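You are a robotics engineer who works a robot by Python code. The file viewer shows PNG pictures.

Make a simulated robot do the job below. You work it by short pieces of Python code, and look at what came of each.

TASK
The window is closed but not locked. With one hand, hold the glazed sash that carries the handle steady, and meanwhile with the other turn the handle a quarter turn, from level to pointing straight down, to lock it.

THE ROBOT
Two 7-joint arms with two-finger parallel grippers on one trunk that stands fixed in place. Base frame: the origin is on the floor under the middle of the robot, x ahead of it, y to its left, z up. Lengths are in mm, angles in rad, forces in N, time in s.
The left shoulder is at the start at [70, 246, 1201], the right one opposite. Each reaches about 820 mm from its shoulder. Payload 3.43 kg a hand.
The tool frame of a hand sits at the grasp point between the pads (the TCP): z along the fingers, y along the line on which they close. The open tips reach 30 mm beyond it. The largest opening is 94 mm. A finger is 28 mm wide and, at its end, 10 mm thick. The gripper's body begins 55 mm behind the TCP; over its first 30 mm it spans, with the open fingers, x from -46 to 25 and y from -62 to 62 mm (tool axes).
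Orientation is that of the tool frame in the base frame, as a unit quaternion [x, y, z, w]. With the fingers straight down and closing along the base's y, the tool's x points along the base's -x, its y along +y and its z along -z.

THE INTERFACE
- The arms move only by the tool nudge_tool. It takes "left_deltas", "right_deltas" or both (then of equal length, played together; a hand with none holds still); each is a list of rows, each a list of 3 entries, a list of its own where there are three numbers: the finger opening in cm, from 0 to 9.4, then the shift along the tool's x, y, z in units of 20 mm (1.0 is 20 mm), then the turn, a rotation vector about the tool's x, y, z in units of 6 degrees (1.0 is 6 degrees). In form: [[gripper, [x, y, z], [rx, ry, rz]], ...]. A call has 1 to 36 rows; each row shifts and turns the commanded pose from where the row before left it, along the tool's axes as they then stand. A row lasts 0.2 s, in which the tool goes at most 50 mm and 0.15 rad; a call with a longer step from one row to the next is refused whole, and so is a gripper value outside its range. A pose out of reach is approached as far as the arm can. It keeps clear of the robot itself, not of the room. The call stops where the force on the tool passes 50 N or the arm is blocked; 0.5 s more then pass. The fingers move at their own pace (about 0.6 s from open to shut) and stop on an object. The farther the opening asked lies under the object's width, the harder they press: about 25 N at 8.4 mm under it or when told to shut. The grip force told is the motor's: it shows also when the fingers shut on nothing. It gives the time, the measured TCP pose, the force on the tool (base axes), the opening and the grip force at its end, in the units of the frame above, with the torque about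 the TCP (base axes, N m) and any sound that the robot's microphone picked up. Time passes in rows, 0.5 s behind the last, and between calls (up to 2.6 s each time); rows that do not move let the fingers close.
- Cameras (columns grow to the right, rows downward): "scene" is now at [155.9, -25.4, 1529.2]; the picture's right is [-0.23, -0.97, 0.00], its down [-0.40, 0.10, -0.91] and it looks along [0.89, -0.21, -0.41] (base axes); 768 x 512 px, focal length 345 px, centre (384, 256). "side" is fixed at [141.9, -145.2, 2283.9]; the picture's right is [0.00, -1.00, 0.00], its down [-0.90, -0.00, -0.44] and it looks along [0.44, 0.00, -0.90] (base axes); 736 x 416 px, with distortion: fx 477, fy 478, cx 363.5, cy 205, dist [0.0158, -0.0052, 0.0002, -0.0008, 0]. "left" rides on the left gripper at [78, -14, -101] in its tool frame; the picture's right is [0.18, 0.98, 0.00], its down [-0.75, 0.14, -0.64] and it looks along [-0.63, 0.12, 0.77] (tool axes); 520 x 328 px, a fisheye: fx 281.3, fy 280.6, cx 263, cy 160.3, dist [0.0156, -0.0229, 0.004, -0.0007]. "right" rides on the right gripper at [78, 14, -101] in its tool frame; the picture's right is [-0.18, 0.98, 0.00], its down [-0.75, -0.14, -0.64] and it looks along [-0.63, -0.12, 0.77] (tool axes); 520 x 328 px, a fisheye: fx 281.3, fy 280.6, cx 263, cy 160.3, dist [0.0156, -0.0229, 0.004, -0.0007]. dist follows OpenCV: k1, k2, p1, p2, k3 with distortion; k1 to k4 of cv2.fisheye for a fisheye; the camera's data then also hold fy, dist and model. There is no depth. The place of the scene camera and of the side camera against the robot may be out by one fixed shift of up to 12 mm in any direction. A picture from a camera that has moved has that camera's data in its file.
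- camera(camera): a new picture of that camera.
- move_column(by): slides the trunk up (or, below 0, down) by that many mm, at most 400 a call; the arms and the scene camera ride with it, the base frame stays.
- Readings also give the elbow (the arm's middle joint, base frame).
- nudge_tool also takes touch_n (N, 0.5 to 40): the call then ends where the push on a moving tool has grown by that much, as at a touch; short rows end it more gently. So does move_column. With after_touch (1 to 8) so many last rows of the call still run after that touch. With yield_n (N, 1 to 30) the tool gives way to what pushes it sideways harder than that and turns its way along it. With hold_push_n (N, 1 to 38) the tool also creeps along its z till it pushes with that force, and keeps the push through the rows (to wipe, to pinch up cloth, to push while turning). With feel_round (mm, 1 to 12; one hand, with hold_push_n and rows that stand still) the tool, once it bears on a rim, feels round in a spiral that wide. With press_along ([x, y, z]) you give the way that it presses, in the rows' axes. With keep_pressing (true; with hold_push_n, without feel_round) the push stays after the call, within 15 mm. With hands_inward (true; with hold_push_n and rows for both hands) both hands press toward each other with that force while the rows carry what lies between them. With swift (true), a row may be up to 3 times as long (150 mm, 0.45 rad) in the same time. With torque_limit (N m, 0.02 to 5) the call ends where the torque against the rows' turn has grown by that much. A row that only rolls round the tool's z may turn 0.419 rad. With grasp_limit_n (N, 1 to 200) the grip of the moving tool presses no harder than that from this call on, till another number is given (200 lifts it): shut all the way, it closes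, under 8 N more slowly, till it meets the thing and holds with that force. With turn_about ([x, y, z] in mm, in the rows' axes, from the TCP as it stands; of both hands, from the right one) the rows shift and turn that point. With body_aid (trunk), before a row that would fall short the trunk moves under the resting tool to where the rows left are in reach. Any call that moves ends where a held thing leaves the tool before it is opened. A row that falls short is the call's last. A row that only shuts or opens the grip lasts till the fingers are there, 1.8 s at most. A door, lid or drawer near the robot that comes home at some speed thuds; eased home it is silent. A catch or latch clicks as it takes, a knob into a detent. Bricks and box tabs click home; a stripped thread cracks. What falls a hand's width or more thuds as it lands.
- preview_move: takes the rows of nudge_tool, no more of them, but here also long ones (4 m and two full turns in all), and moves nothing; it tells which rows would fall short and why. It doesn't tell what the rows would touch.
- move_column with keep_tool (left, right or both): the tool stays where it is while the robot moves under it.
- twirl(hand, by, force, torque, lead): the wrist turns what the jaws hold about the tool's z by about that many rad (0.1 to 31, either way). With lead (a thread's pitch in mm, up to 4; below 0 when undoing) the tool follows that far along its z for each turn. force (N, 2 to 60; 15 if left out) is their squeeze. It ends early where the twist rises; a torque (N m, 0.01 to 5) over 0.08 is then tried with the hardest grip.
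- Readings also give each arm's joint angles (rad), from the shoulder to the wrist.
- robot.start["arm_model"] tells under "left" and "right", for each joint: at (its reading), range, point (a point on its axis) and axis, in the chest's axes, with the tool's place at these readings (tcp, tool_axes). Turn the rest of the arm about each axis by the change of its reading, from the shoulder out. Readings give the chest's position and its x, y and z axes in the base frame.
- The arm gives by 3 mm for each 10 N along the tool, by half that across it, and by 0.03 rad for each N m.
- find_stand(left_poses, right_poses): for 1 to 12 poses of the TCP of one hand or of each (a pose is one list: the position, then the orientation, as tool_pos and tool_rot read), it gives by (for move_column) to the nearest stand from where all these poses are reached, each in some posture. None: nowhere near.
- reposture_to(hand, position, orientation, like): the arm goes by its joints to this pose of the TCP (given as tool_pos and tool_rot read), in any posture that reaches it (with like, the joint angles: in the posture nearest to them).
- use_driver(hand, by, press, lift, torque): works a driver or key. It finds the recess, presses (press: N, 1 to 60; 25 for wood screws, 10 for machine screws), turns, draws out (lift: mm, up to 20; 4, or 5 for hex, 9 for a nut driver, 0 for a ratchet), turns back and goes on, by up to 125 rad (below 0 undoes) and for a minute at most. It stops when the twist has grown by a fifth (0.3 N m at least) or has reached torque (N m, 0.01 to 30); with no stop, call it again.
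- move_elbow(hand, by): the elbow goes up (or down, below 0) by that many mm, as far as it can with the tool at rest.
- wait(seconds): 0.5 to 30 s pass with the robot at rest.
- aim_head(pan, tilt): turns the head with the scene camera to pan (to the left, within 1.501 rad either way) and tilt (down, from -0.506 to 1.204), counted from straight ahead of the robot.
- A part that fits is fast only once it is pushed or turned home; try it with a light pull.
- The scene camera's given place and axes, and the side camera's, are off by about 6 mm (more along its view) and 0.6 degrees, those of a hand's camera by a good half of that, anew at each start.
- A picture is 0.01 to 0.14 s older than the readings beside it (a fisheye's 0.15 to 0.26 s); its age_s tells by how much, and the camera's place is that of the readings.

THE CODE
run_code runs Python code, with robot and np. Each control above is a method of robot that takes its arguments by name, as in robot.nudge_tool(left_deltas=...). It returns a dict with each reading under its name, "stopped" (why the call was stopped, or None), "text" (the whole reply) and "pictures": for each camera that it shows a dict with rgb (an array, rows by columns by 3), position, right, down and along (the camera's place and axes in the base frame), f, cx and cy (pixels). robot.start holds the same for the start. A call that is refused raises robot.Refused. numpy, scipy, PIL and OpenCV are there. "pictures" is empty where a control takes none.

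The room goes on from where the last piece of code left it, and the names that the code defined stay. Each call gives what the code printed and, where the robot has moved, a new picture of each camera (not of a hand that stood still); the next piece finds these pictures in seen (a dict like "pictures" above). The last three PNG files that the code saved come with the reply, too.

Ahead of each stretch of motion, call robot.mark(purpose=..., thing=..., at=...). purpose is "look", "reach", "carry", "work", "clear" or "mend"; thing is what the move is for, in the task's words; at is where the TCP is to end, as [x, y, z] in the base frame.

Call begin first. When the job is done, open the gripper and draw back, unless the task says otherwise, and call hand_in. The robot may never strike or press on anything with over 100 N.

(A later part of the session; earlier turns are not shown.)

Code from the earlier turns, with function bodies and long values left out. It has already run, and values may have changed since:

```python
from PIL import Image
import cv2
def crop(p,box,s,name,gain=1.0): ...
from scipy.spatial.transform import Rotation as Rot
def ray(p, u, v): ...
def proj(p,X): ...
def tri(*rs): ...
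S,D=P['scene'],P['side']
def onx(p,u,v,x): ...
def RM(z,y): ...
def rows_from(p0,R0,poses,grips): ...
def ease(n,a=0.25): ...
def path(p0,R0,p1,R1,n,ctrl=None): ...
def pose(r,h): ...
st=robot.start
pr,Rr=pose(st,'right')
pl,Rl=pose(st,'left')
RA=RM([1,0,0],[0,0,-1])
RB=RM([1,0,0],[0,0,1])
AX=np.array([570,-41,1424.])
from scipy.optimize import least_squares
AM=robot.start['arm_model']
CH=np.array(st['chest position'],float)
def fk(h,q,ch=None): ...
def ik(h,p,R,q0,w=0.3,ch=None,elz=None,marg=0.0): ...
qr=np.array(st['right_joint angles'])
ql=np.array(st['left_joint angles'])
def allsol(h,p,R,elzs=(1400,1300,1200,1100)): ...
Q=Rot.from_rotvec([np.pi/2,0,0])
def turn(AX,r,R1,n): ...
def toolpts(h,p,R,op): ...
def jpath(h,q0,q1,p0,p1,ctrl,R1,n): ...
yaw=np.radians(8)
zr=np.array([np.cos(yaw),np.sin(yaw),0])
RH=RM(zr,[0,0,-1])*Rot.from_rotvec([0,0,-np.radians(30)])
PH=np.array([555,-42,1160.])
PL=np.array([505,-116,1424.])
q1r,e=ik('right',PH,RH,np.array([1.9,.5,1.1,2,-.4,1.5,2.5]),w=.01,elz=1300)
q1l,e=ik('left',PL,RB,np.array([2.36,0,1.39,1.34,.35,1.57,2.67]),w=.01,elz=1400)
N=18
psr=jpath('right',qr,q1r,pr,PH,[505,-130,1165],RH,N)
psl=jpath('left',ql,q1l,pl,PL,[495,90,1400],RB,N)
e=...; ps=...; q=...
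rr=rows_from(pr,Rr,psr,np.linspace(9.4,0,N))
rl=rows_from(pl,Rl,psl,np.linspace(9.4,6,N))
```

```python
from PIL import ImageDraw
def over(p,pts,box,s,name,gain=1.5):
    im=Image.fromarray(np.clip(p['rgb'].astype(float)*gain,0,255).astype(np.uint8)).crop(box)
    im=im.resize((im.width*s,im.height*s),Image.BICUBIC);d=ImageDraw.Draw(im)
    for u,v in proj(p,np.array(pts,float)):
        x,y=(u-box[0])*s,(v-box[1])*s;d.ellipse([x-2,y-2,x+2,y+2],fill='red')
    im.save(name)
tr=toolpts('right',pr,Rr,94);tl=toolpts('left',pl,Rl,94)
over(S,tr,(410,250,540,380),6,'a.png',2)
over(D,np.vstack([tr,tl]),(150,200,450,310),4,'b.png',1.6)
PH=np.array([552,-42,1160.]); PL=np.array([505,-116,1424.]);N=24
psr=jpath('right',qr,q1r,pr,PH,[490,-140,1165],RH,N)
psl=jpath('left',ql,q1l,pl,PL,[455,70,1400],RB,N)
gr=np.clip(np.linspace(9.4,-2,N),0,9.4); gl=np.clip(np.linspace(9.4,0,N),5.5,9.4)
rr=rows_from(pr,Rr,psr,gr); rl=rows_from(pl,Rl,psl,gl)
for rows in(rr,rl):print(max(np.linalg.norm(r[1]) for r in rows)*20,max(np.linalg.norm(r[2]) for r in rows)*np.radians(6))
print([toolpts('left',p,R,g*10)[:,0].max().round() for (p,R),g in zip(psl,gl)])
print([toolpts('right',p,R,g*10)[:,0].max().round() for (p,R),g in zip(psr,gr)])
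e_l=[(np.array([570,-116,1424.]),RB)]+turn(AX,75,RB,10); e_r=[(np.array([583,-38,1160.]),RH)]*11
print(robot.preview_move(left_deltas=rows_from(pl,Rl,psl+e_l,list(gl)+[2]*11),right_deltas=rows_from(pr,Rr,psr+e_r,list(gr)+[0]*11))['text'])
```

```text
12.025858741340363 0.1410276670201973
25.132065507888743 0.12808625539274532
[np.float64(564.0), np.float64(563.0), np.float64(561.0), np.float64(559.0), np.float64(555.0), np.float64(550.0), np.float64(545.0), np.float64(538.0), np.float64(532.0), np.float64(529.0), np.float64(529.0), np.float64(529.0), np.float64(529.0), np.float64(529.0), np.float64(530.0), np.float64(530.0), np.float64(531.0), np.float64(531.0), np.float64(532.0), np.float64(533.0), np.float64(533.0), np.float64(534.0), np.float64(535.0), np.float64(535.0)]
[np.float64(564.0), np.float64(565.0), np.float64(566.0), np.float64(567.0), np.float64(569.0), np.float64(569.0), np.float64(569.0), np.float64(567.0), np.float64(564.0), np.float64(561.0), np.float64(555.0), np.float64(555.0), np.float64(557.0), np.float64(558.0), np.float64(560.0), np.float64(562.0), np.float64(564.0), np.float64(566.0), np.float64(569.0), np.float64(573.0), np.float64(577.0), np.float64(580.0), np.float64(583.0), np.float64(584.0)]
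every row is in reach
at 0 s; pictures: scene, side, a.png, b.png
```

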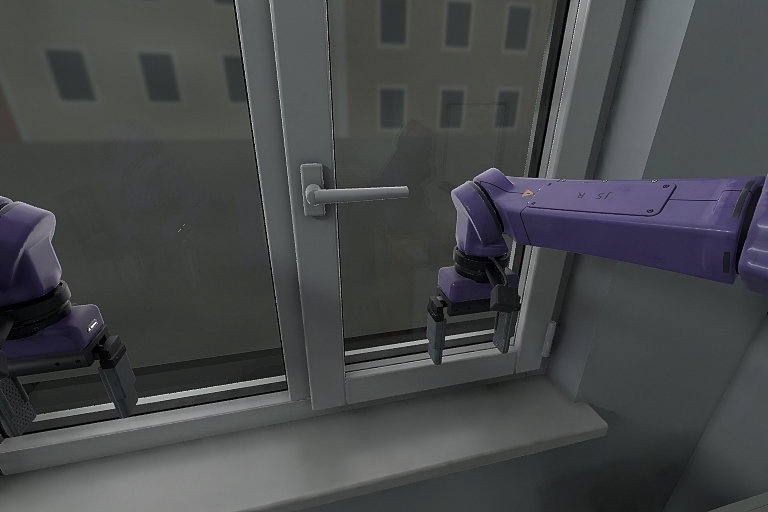

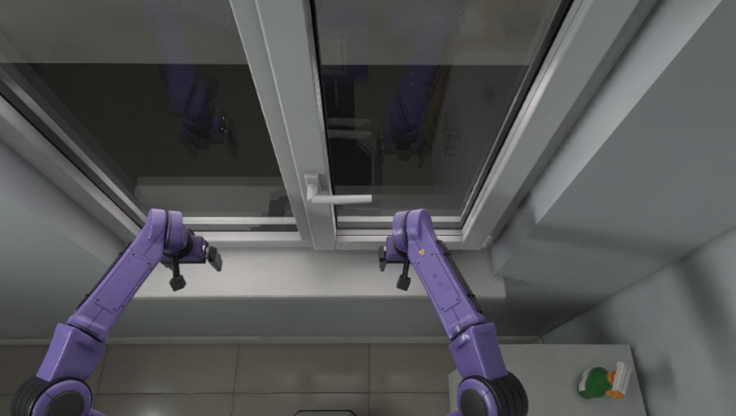

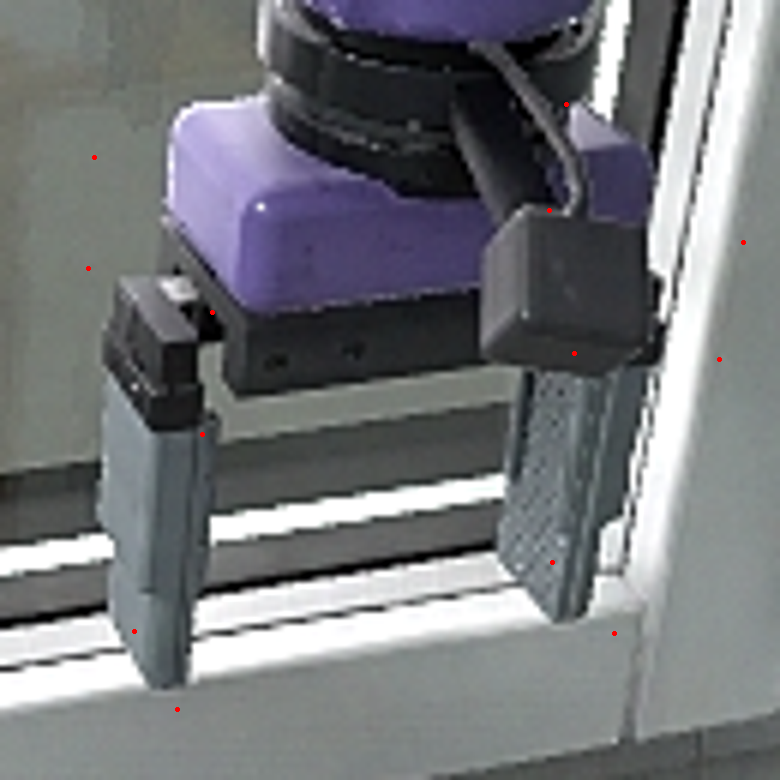

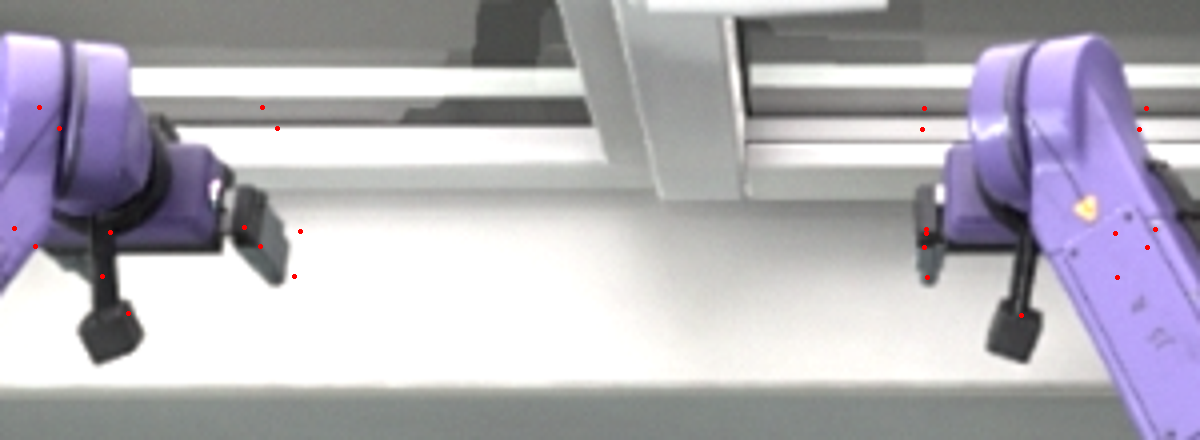

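```python
PH=np.array([555,-46,1160.]); PL=np.array([510,-120,1420.])
psr=jpath('right',qr,q1r,pr,PH,[490,-140,1165],RH,N)
psl=jpath('left',ql,q1l,pl,PL,[455,70,1400],RB,N)
rr=rows_from(pr,Rr,psr,gr); rl=rows_from(pl,Rl,psl,gl)
robot.mark(purpose="reach",thing="the handle (left hand) and the glazed sash (right hand)",at=PL.tolist())
r=robot.nudge_tool(left_deltas=rl,right_deltas=rr);print(r['text'])
```

```text
time: 5.5
left_tool_pos: [509.4, -121.8, 1418.3]
left_tool_rot: [0.502, 0.499, 0.5, 0.499]
left_force: [0.9, -0.3, -0.6]
left_wrist_torque: [-0.01, 0.02, 0.02]
left_opening: 54.0
left_gripper_force: 0.1
left_joint angles: [2.553, -0.049, 1.33, 1.515, 0.494, 1.634, 2.777]
left_elbow: [230.8, 200.7, 1435.6]
right_tool_pos: [555.8, -45.5, 1160.2]
right_tool_rot: [0.634, -0.311, 0.586, -0.398]
right_force: [0.1, 0.4, 0.7]
right_wrist_torque: [0.01, -0.02, 0.0]
right_opening: 0.0
right_gripper_force: 19.6
right_joint angles: [2.361, 0.267, 0.728, 2.166, -0.225, 1.564, 2.995]
right_elbow: [285.6, -303.0, 1387.2]
left joints allow a turn about the tool's z of: [6.109, -1.396]
right joints allow a turn about the tool's z of: [1.745, -0.698]
trunk travel left (down, up): [-781.0, 59.0]
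chest position: [-0.3, -0.0, 1199.6]
chest axes: [[1.0, 0.0, -0.0001], [0.0, 1.0, 0.0001], [0.0001, -0.0001, 1.0]]
head pan, tilt: [-0.236, 0.421]
at 6 s; pictures: scene, right, left, side
```

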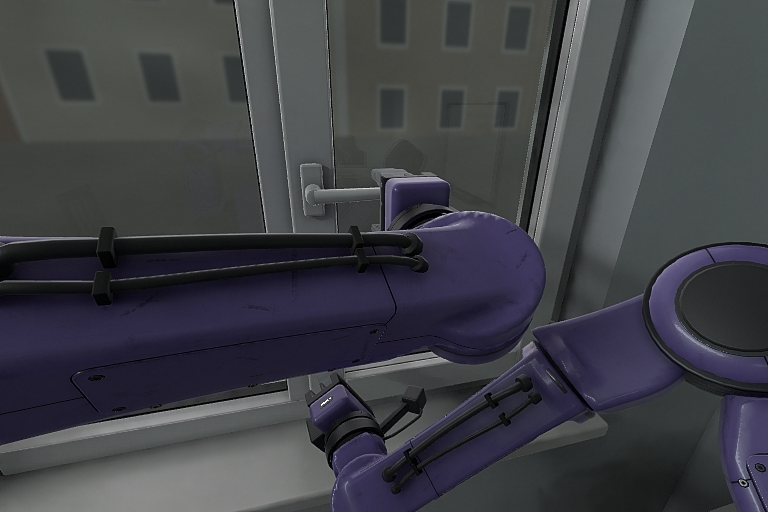

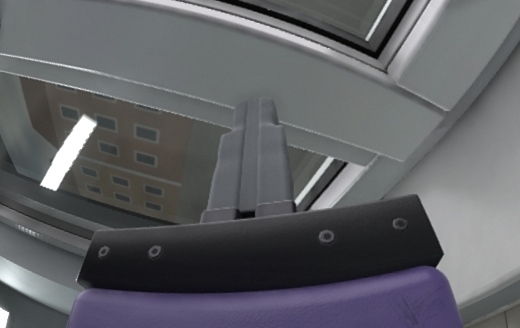

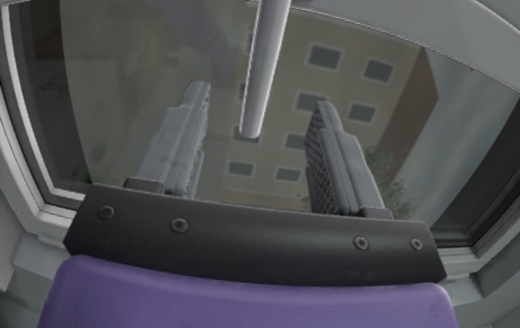

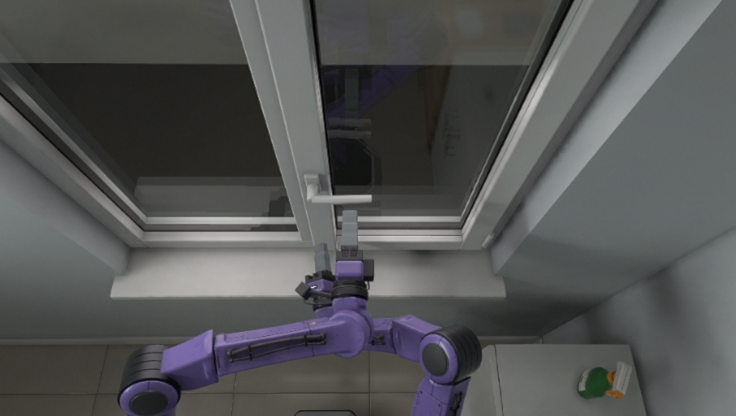

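```python
P1=dict(seen)
L,Rc=P1['left'],P1['right']
pl,Rl=pose(r,'left');pr,Rr=pose(r,'right')
pts=[[576,-160.4,1423],[575,-100,1423.5],[573,-41,1424]]
tips=pl+Rl.apply([[sx*14,sy*27,30] for sx in(-1,1) for sy in(-1,1)])
over(L,np.vstack([pts,tips]),(160,0,360,180),5,'a.png',1.3)
over(Rc,[[613,y,z] for y in(-8,-67) for z in(1040,1100,1160,1220,1280)],(0,0,520,220),2,'b.png',1.3)
over(P1['side'],np.vstack([pts,pl+Rl.apply([[sx*14,37,30] for sx in(-1,1)]),[pr+Rr.apply([0,0,30])]]),(280,160,400,300),7,'c.png',1.3)
```

```text
at 6 s; pictures: a.png, b.png, c.png
```

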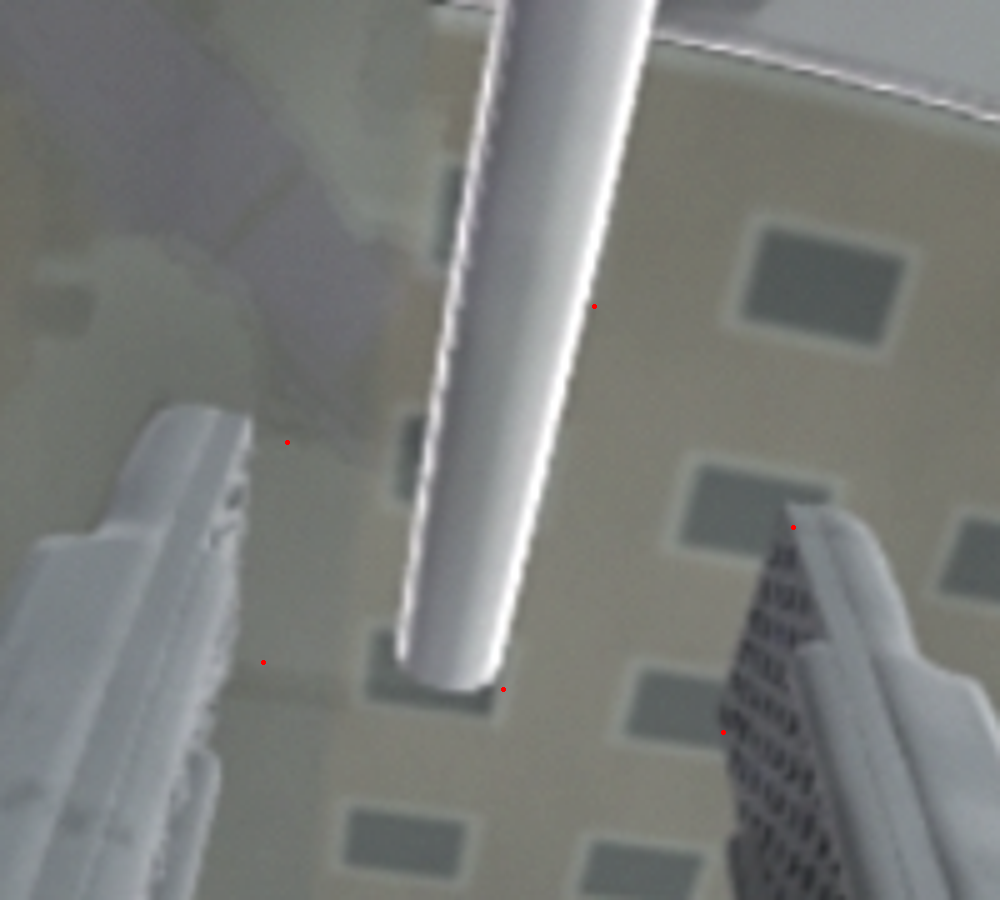

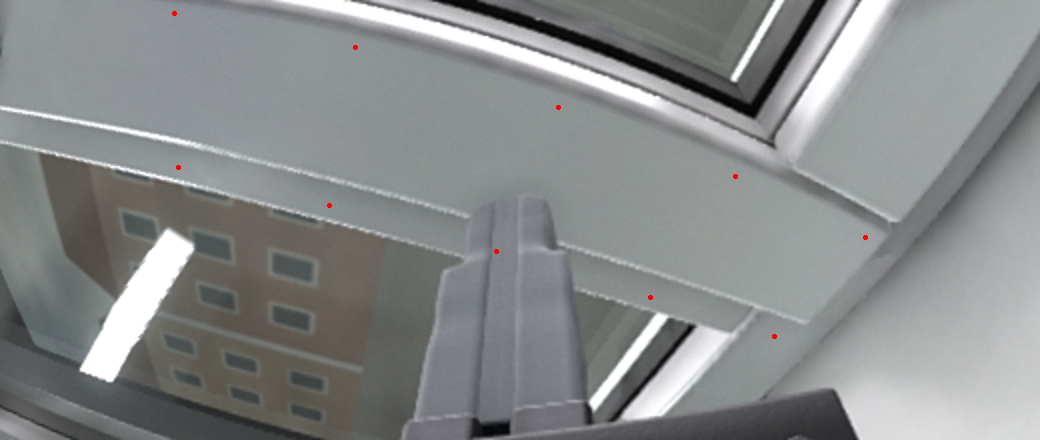

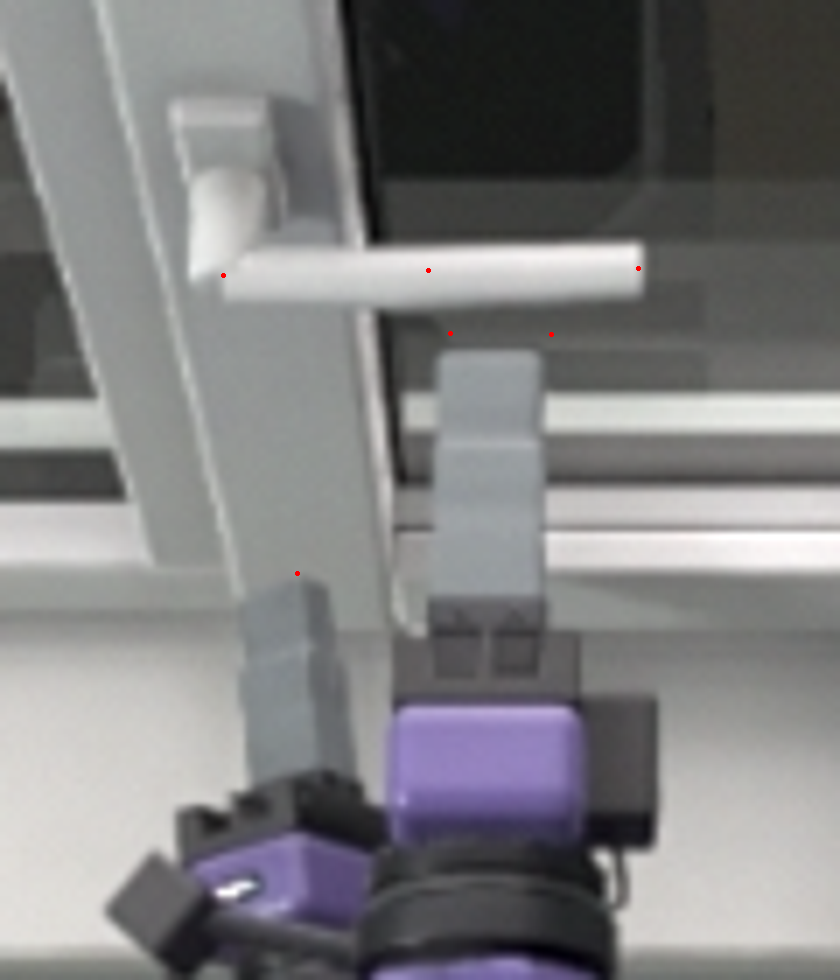

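```python
for uv in [(400,161),(446,115),(150,82),(200,16)]: print(onx(Rc,*uv,621))
robot.mark(purpose="reach",thing="the glazed sash that carries the handle",at=[590,-47,1160])
tgt=np.array([600,-47.5,1160.])
ps=[(pr+(tgt-pr)*s,Rr) for s in np.linspace(0,1,11)[1:]]
r=robot.nudge_tool(right_deltas=rows_from(pr,Rr,ps,[0]*10),touch_n=4);print(r['text'])
if r['stopped']:
    pr,Rr=pose(r,'right')
    robot.mark(purpose="work",thing="hold the glazed sash steady",at=pr.tolist())
    r=robot.nudge_tool(right_deltas=[[0,[0,0,0],[0,0,0]]]*5,hold_push_n=15,press_along=Rr.inv().apply([1,0,0]).tolist(),keep_pressing=True);print(r['text'])
```

```text
[ 621.   -13.8 1027.1]
[ 621.   -71.7 1023.6]
[ 621.   -16.1 1234.6]
[ 621.   -71.9 1209.7]
time: 8.1
left_tool_pos: [509.1, -121.7, 1418.4]
left_tool_rot: [0.502, 0.499, 0.5, 0.499]
left_force: [0.0, -0.4, 0.5]
left_wrist_torque: [0.06, -0.02, 0.04]
left_opening: 54.0
left_gripper_force: 0.0
left_joint angles: [2.553, -0.049, 1.33, 1.517, 0.494, 1.634, 2.777]
left_elbow: [234.3, 204.5, 1437.3]
right_tool_pos: [591.1, -47.9, 1160.9]
right_tool_rot: [0.634, -0.311, 0.586, -0.398]
right_force: [-0.7, 0.8, -0.3]
right_wrist_torque: [0.02, 0.0, 0.02]
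right_opening: 0.0
right_gripper_force: 19.9
right_joint angles: [2.124, 0.442, 0.904, 2.046, -0.325, 1.499, 2.775]
right_elbow: [310.5, -349.6, 1330.3]
right joints allow a turn about the tool's z of: [1.571, -1.396]
trunk travel left (down, up): [-781.0, 59.0]
chest position: [-0.6, -0.0, 1200.0]
chest axes: [[1.0, 0.0, 0.0002], [0.0, 1.0, 0.0], [-0.0002, 0.0, 1.0]]
head pan, tilt: [-0.236, 0.421]
stopped in row 10 (right hand): the force on the tool changed by as much as was asked; the commanded pose now lies on the row's line, as far along as the tool got
time: 9.4
left_tool_pos: [504.9, -122.6, 1420.0]
left_tool_rot: [0.5, 0.498, 0.502, 0.5]
left_force: [0.0, 0.0, 0.5]
left_mean force: [0.09, -0.37, 0.12]
left_wrist_torque: [-0.01, 0.01, -0.01]
left_opening: 54.0
left_gripper_force: 0.1
left_joint angles: [2.553, -0.049, 1.33, 1.517, 0.494, 1.634, 2.777]
left_elbow: [235.2, 201.6, 1437.0]
right_tool_pos: [591.3, -47.9, 1161.0]
right_tool_rot: [0.635, -0.312, 0.585, -0.396]
right_force: [-13.8, -0.8, -2.4]
right_mean force: [-9.16, 0.39, -1.55]
right_still pressing with: 15
right_wrist_torque: [0.01, 0.07, -0.18]
right_opening: 0.0
right_gripper_force: 19.6
right_joint angles: [2.117, 0.438, 0.908, 2.033, -0.318, 1.489, 2.775]
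right_elbow: [312.8, -344.3, 1327.9]
right joints allow a turn about the tool's z of: [1.571, -1.396]
trunk travel left (down, up): [-781.0, 59.0]
chest position: [-4.0, -0.9, 1200.5]
chest axes: [[1.0, -0.0001, 0.0029], [0.0001, 1.0, 0.0003], [-0.0029, -0.0003, 1.0]]
head pan, tilt: [-0.236, 0.421]
at 9 s; pictures: scene, right, left, side
```

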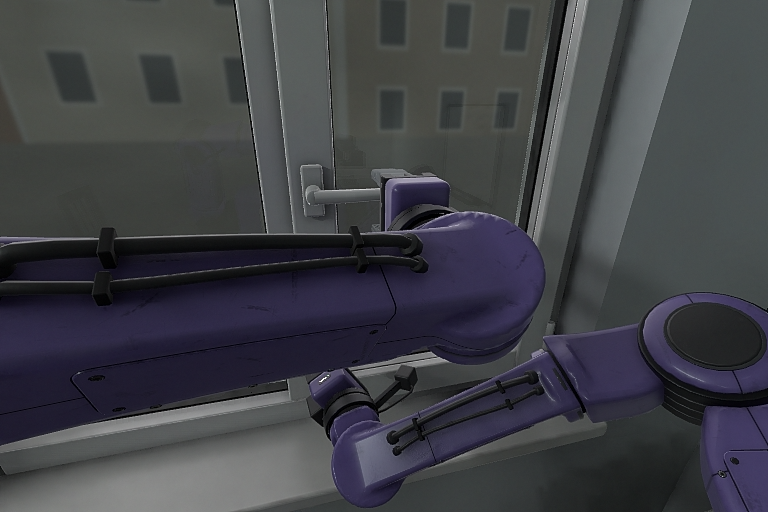

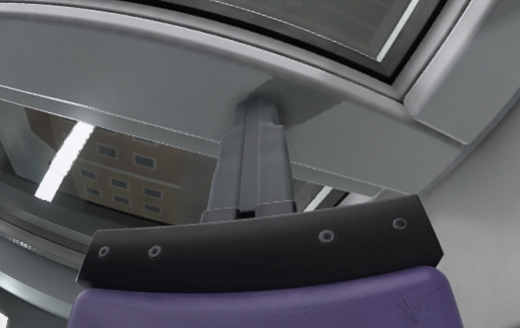

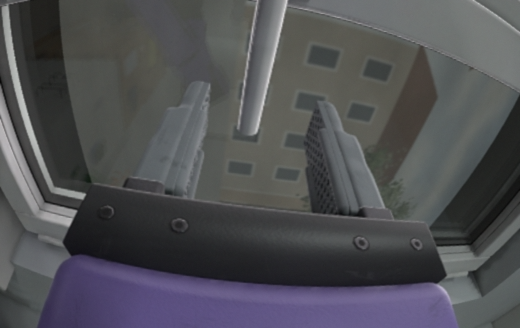

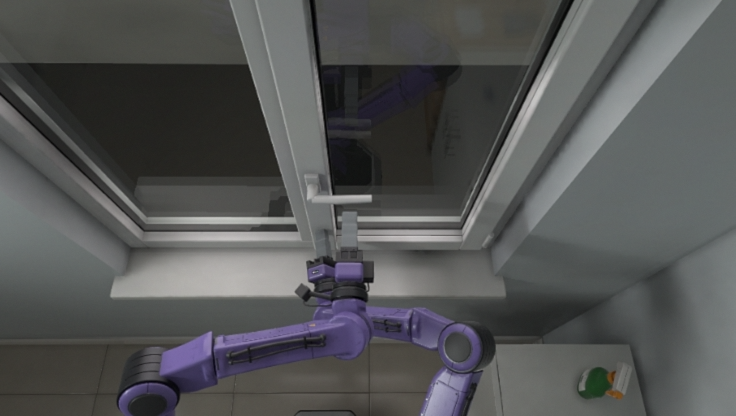

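```python
pl,Rl=pose(r,'left')
G=np.array([579,-122.5,1417.5])
robot.mark(purpose="reach",thing="the handle",at=G.tolist())
ps=path(pl,Rl,G,RB,7)+[(G,RB)]
r=robot.nudge_tool(left_deltas=rows_from(pl,Rl,ps,[5.4,5.4,5.4,5.4,4.8,4.2,3.6,0]));print(r['text'])
```

```text
time: 11.9
left_tool_pos: [581.0, -120.6, 1419.7]
left_tool_rot: [0.501, 0.501, 0.499, 0.5]
left_force: [1.4, -0.7, 1.5]
left_wrist_torque: [-0.08, -0.08, -0.01]
left_opening: 21.1
left_gripper_force: 24.8
left_joint angles: [2.402, -0.094, 1.297, 1.292, 0.452, 1.478, 2.751]
left_elbow: [268.9, 188.4, 1404.6]
right_tool_pos: [591.3, -47.8, 1161.0]
right_tool_rot: [0.634, -0.313, 0.586, -0.396]
right_force: [-14.2, -1.2, -2.3]
right_still pressing with: 15
right_wrist_torque: [0.08, 0.11, -0.21]
right_opening: 0.0
right_gripper_force: 20.0
right_joint angles: [2.117, 0.438, 0.908, 2.033, -0.318, 1.491, 2.775]
right_elbow: [312.8, -344.3, 1327.9]
left joints allow a turn about the tool's z of: [2.967, -1.222]
trunk travel left (down, up): [-781.0, 59.0]
chest position: [-3.9, -0.9, 1200.5]
chest axes: [[1.0, -0.0001, 0.0028], [0.0001, 1.0, 0.0003], [-0.0028, -0.0003, 1.0]]
head pan, tilt: [-0.236, 0.421]
at 12 s; pictures: scene, left, side
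```

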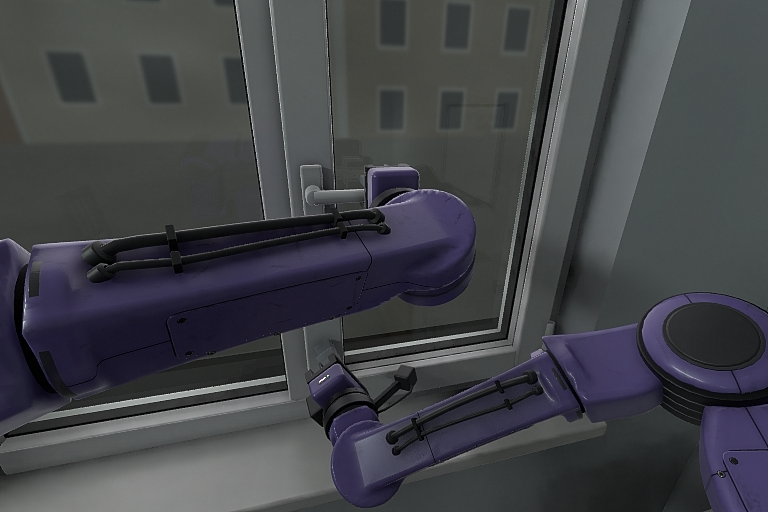

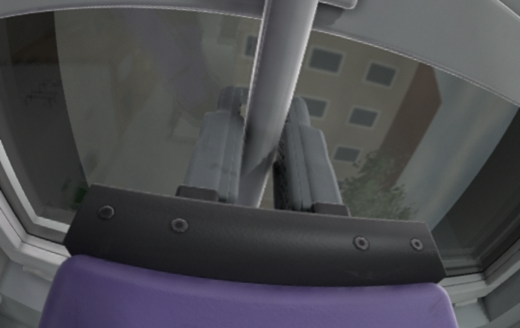

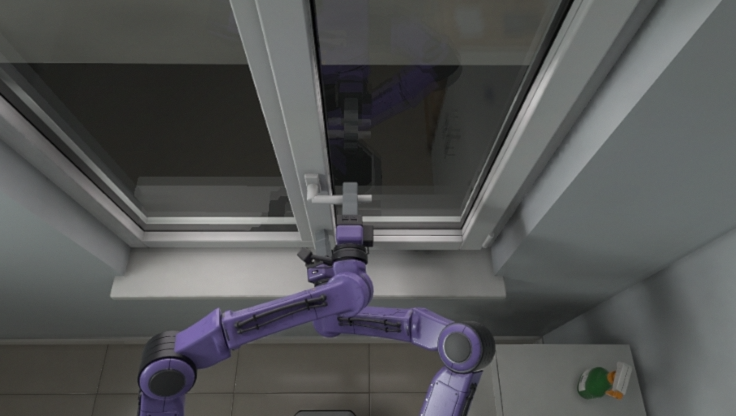

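```python
pl,Rl=pose(r,'left')
AX=np.array([pl[0],-44,1419.7]);n=18
ps=[(AX+Rot.from_rotvec([a,0,0]).apply(pl-AX),Rot.from_rotvec([a,0,0])*Rl) for a in ease(n,0.2)*np.pi/2]
rows=rows_from(pl,Rl,ps,[0]*n)
t=robot.preview_move(left_deltas=rows)['text'];print(t)
if 'every row' in t:
    robot.mark(purpose="work",thing="turn the handle a quarter turn down, the sash held steady",at=ps[-1][0].tolist())
    r=robot.nudge_tool(left_deltas=rows);print(r['text'],ps[-1][0])
```

```text
every row is in reach
time: 15.9
left_tool_pos: [579.5, -59.1, 1343.3]
left_tool_rot: [0.704, 0.003, 0.71, 0.01]
left_force: [6.4, -25.2, 9.7]
left_wrist_torque: [-0.77, -0.21, 0.09]
left_opening: 25.4
left_gripper_force: 25.7
left_joint angles: [2.672, -0.031, 0.911, 1.686, 0.592, 1.251, 1.724]
left_elbow: [218.5, 212.6, 1449.1]
right_tool_pos: [591.1, -48.4, 1161.0]
right_tool_rot: [0.637, -0.306, 0.582, -0.403]
right_force: [-15.5, 8.7, -2.7]
right_still pressing with: 15
right_wrist_torque: [0.02, 0.11, 0.14]
right_opening: 0.0
right_gripper_force: 19.7
right_joint angles: [2.115, 0.438, 0.911, 2.033, -0.319, 1.473, 2.779]
right_elbow: [312.5, -348.6, 1324.4]
left joints allow a turn about the tool's z of: [5.061, -2.967]
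trunk travel left (down, up): [-781.0, 59.0]
chest position: [-4.0, -4.9, 1200.6]
chest axes: [[1.0, -0.0003, 0.0025], [0.0003, 1.0, 0.0046], [-0.0025, -0.0046, 1.0]]
head pan, tilt: [-0.236, 0.421] [ 581.   -44.  1343.1]
at 16 s; pictures: scene, left, side
```

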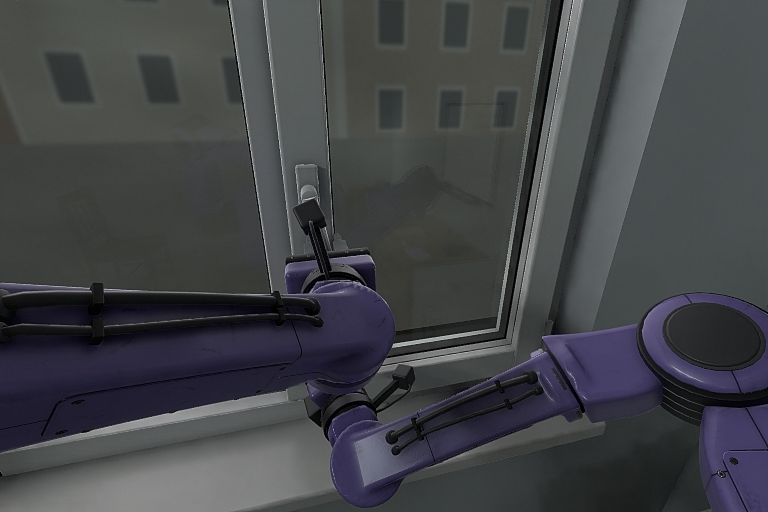

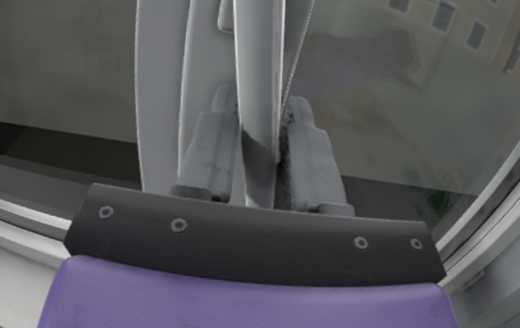

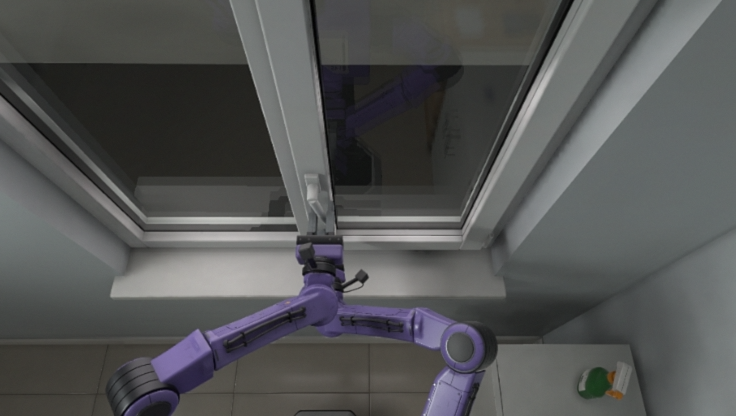

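```python
P2=dict(seen)
def lever(a,x=581): return [[x,-44-d*np.cos(np.radians(a)),1419.7-d*np.sin(np.radians(a))] for d in (20,40,60,80,100,120)]
over(P2['left'],lever(90)+lever(80),(160,0,360,220),4,'a.png',1.4)
crop(P2['side'],(280,160,370,260),9,'b.png',1.4)
for uv in [(259,5),(259.5,60),(260,120),(260,200)]: print(onx(P2['left'],*uv,580))
```

```text
[ 580.   -43.4 1404.1]
[ 580.   -47.8 1383.3]
[ 580.   -53.3 1356.9]
[ 580.   -63.1 1307.7]
at 16 s; pictures: a.png, b.png
```

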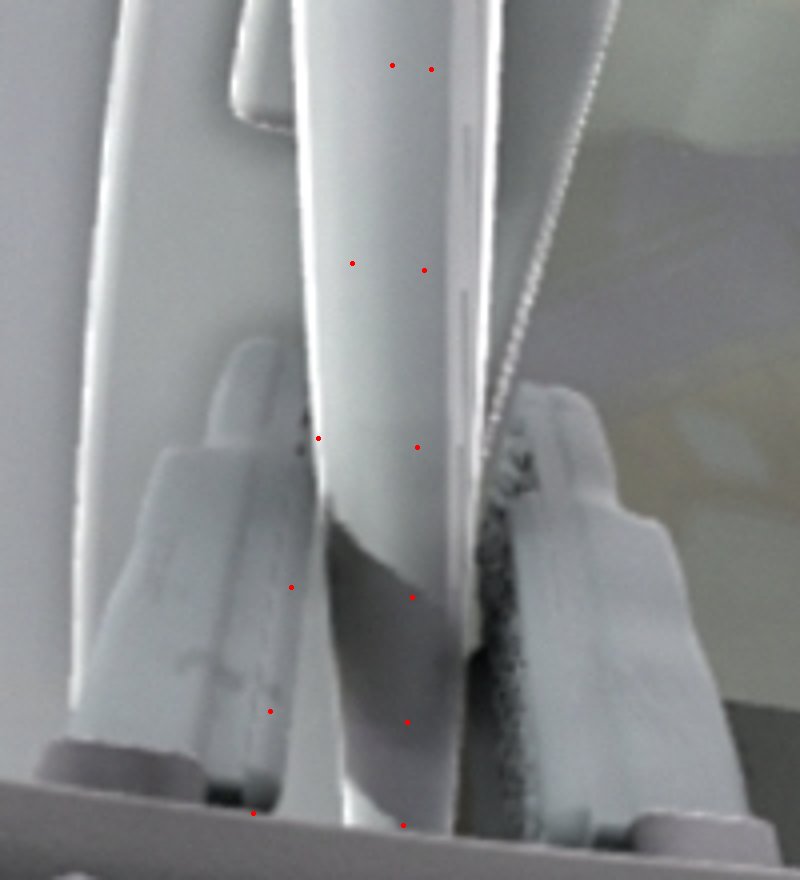

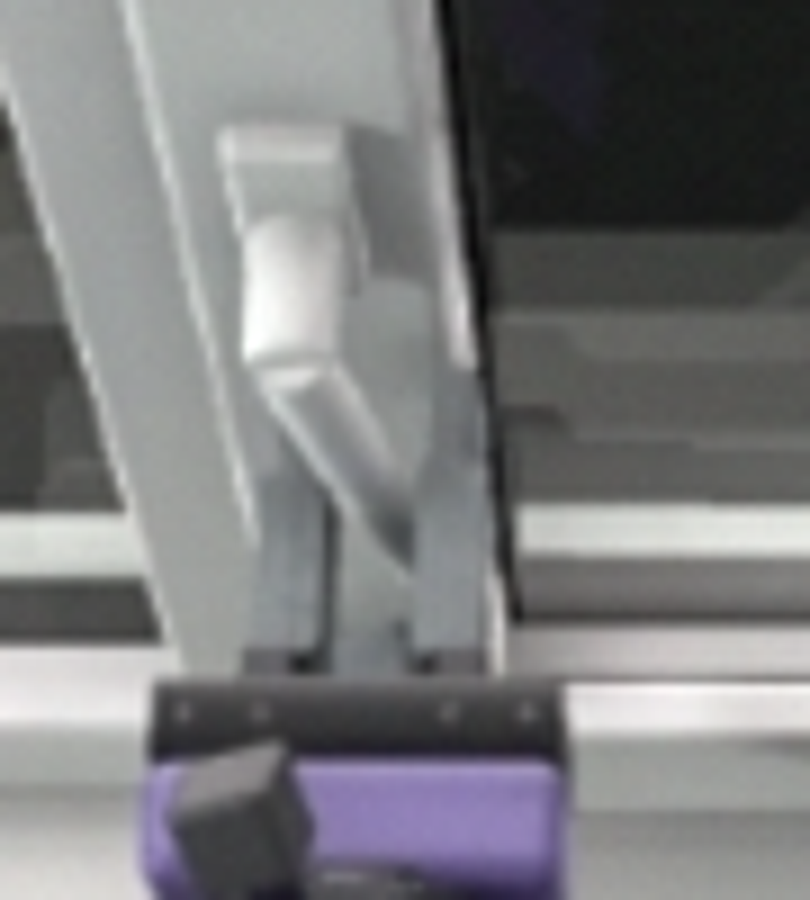

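```python
robot.mark(purpose="work",thing="turn the handle the rest of the way to straight down",at=[580,-43,1343])
r=robot.nudge_tool(left_deltas=[[0,[0,-3/20,0],[0,0,0]]]*6,touch_n=17);print(r['text'])
```

```text
time: 17.5
left_tool_pos: [578.9, -45.7, 1341.3]
left_tool_rot: [0.707, -0.004, 0.707, 0.006]
left_force: [6.1, -31.5, 3.0]
left_wrist_torque: [-0.44, -0.01, -0.02]
left_opening: 21.4
left_gripper_force: 25.0
left_joint angles: [2.683, 0.012, 0.897, 1.733, 0.576, 1.236, 1.726]
left_elbow: [217.2, 224.5, 1451.3]
right_tool_pos: [590.9, -48.0, 1160.5]
right_tool_rot: [0.637, -0.306, 0.581, -0.403]
right_force: [-15.4, 11.6, -2.4]
right_still pressing with: 15
right_wrist_torque: [0.04, 0.09, 0.23]
right_opening: 0.0
right_gripper_force: 19.9
right_joint angles: [2.115, 0.438, 0.913, 2.035, -0.321, 1.471, 2.779]
right_elbow: [312.5, -348.6, 1324.4]
left joints allow a turn about the tool's z of: [5.061, -2.967]
trunk travel left (down, up): [-781.0, 59.0]
chest position: [-2.0, -6.5, 1201.6]
chest axes: [[1.0, -0.0004, 0.002], [0.0004, 1.0, 0.0055], [-0.002, -0.0055, 1.0]]
head pan, tilt: [-0.236, 0.421]
at 17 s; pictures: scene, left, side
```

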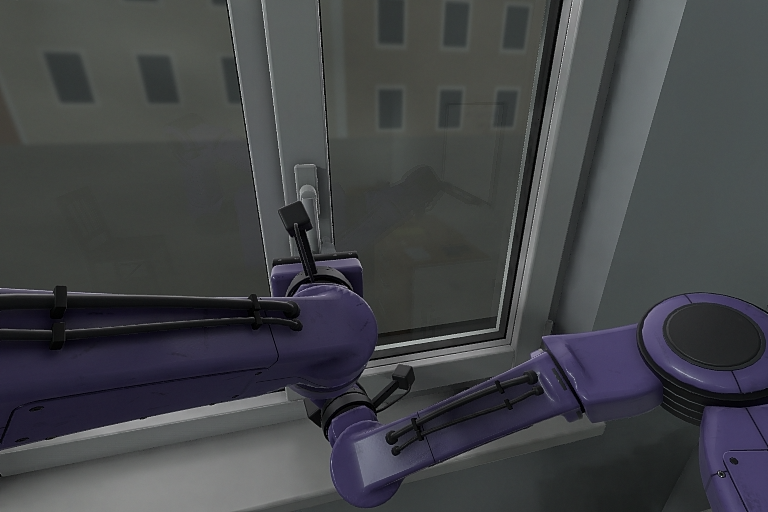

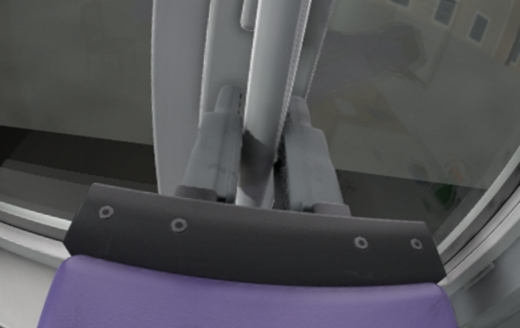

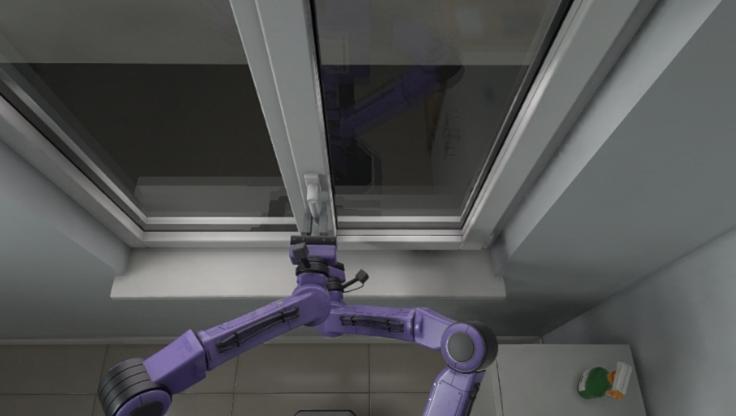

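```python
P3=dict(seen)
def rect(p,x,y0,y1,z0,z1,s=6,gain=1.4):
    ys=np.arange(y0,y1,-1/s);zs=np.arange(z0,z1,-1/s)
    Y,Z=np.meshgrid(ys,zs);uv=proj(p,np.stack([np.full(Y.size,float(x)),Y.ravel(),Z.ravel()],1)).reshape(*Y.shape,2).astype(np.float32)-0.5
    im=cv2.remap(p['rgb'],uv[...,0],uv[...,1],cv2.INTER_CUBIC)
    im=np.clip(im*gain,0,255).astype(np.uint8)
    im[::6,::10*s]=[255,0,0]
    return im
Image.fromarray(rect(P3['left'],580,0,-90,1415,1300,8)).save('a.png')
crop(P3['side'],(280,160,370,260),9,'b.png',1.4)
```

```text
at 17 s; pictures: a.png, b.png
```

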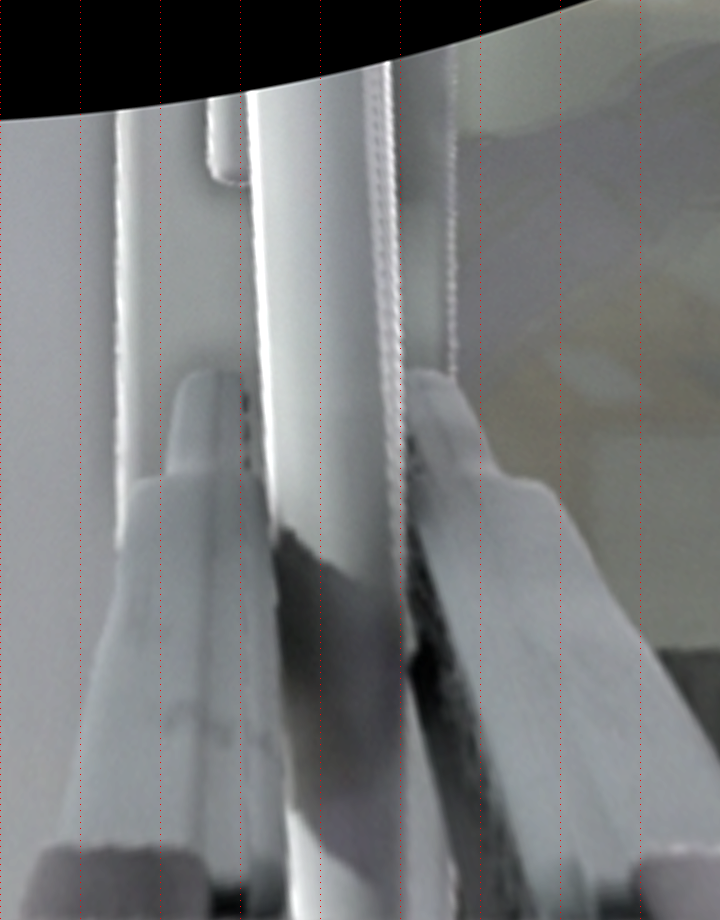

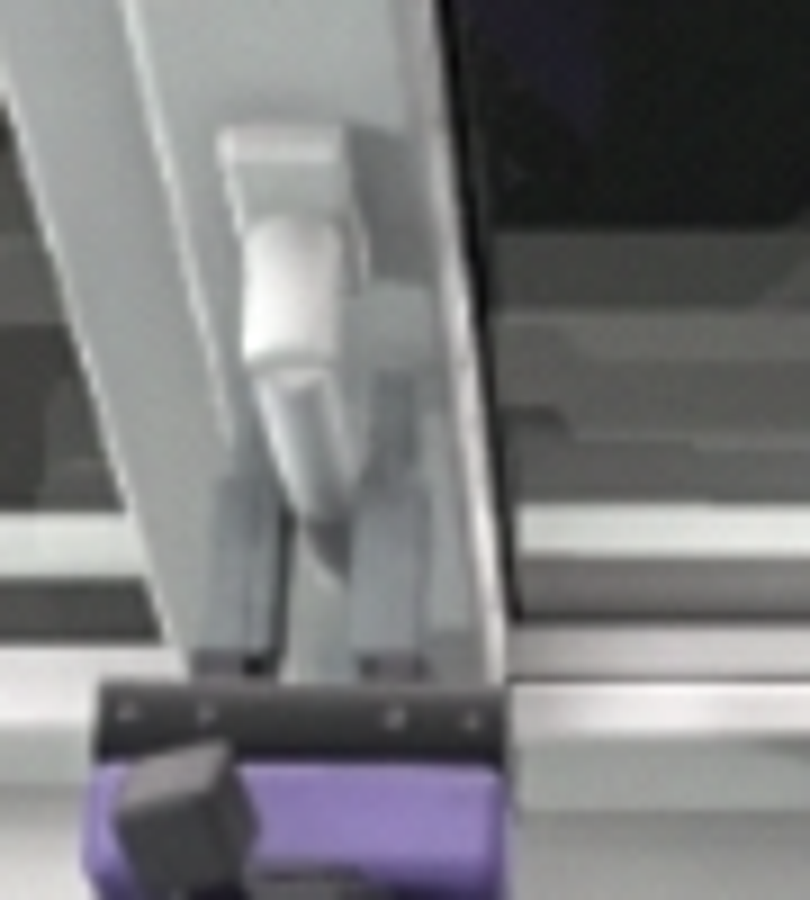

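```python
robot.mark(purpose="work",thing="turn the handle home, straight down",at=[579,-42,1341])
r=robot.nudge_tool(left_deltas=[[0,[0,-1.5/20,0],[0,0,0]]]*3,touch_n=9);print(r['text'])
c=robot.camera(camera='left')['pictures']['left']
Image.fromarray(rect(c,580,0,-90,1415,1300,8)).save('a.png')
```

```text
time: 18.4
left_tool_pos: [579.5, -44.7, 1340.0]
left_tool_rot: [0.707, -0.01, 0.707, 0.003]
left_force: [7.1, -37.1, 4.1]
left_wrist_torque: [-0.24, -0.04, 0.03]
left_opening: 21.3
left_gripper_force: 24.7
left_joint angles: [2.688, 0.023, 0.894, 1.745, 0.569, 1.23, 1.723]
left_elbow: [215.2, 227.4, 1450.5]
right_tool_pos: [590.8, -48.1, 1160.5]
right_tool_rot: [0.638, -0.303, 0.58, -0.406]
right_force: [-15.7, 15.4, -1.3]
right_still pressing with: 15
right_wrist_torque: [0.04, 0.1, 0.37]
right_opening: 0.0
right_gripper_force: 19.4
right_joint angles: [2.115, 0.438, 0.913, 2.033, -0.323, 1.468, 2.78]
right_elbow: [312.5, -348.6, 1324.4]
left joints allow a turn about the tool's z of: [5.061, -2.967]
trunk travel left (down, up): [-781.0, 59.0]
chest position: [-1.8, -7.3, 1200.5]
chest axes: [[1.0, -0.0005, 0.0019], [0.0004, 1.0, 0.0067], [-0.0019, -0.0067, 1.0]]
head pan, tilt: [-0.236, 0.421]
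at 18 s; pictures: scene, left, side, a.png
```

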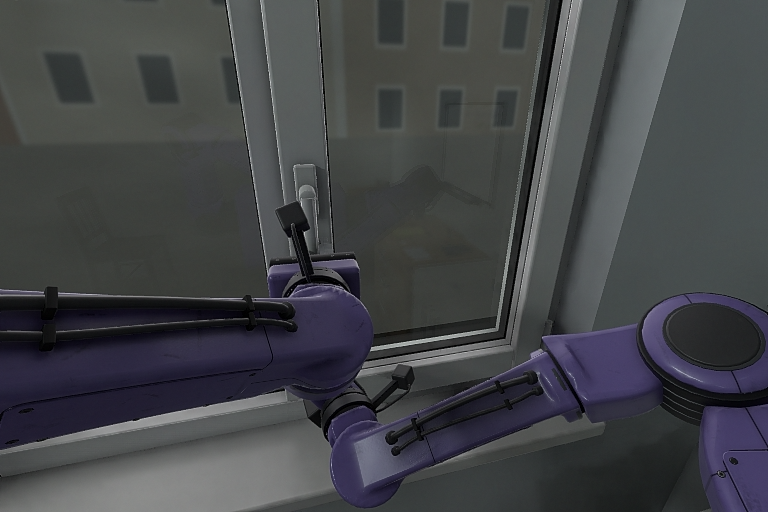

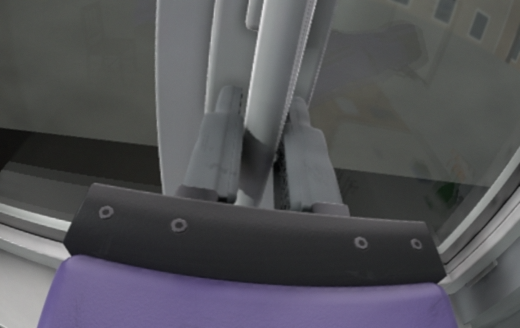

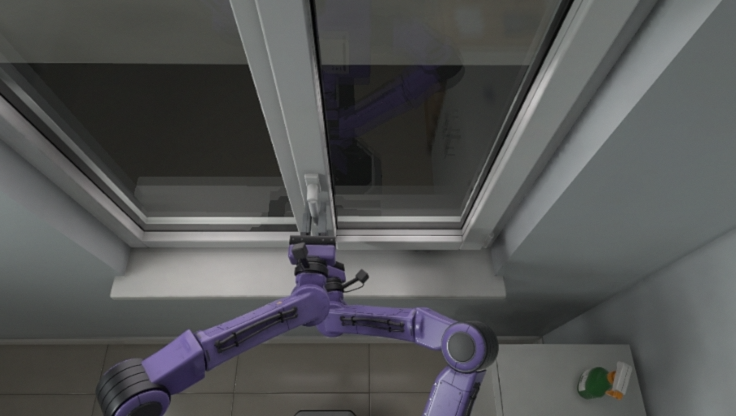

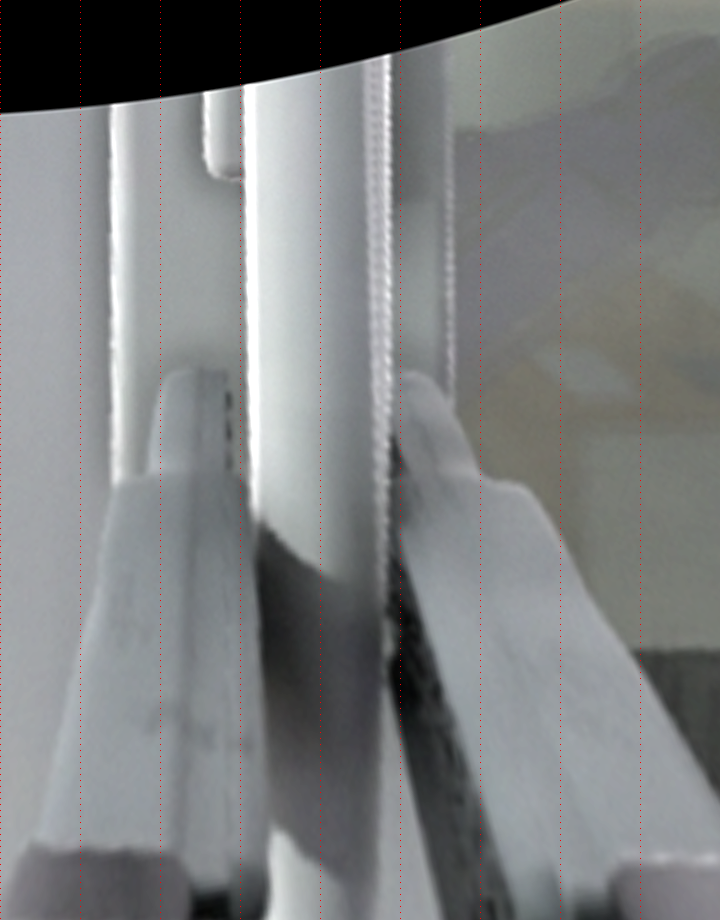

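```python
robot.mark(purpose="clear",thing="the handle",at=[490,-42,1343])
Z=[0,0,0]
rows=[[2.2,[0,.35,0],Z],[3.5,[0,.4,0],Z],[5,[0,.3,0],Z],[6,[0,0,-.1],Z],[7,[0,0,-.4],Z],[7.5,[0,0,-.8],Z],[8,[0,0,-1],Z],[8,[0,0,-1],Z],[8,[0,0,-.8],Z],[8,[0,0,-.4],Z]]
t=robot.preview_move(left_deltas=rows)['text'];print(t)
if 'every row' in t:
    r=robot.nudge_tool(left_deltas=rows);print(r['text'])
    c=robot.camera(camera='left')['pictures']['left']
    Image.fromarray(rect(c,580,0,-90,1430,1280,6)).save('a.png')
```

```text
every row is in reach
time: 21.7
left_tool_pos: [492.7, -42.9, 1339.0]
left_tool_rot: [0.707, 0.003, 0.707, -0.002]
left_force: [-0.1, 0.7, -0.5]
left_wrist_torque: [0.02, -0.01, 0.0]
left_opening: 80.6
left_gripper_force: 0.0
left_joint angles: [2.714, 0.108, 1.105, 1.96, 0.508, 1.564, 1.576]
left_elbow: [203.0, 251.6, 1459.5]
right_tool_pos: [590.4, -47.2, 1159.4]
right_tool_rot: [0.635, -0.311, 0.585, -0.396]
right_force: [-14.5, -1.2, -2.2]
right_still pressing with: 15
right_wrist_torque: [0.01, 0.09, -0.18]
right_opening: 0.0
right_gripper_force: 19.4
right_joint angles: [2.115, 0.438, 0.908, 2.033, -0.319, 1.492, 2.773]
right_elbow: [312.0, -350.2, 1327.2]
left joints allow a turn about the tool's z of: [4.712, -3.142]
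trunk travel left (down, up): [-781.0, 59.0]
chest position: [-4.3, -0.7, 1200.2]
chest axes: [[1.0, 0.0, 0.0028], [0.0, 1.0, 0.0003], [-0.0028, -0.0003, 1.0]]
head pan, tilt: [-0.236, 0.421]
at 22 s; pictures: scene, left, side, a.png
```

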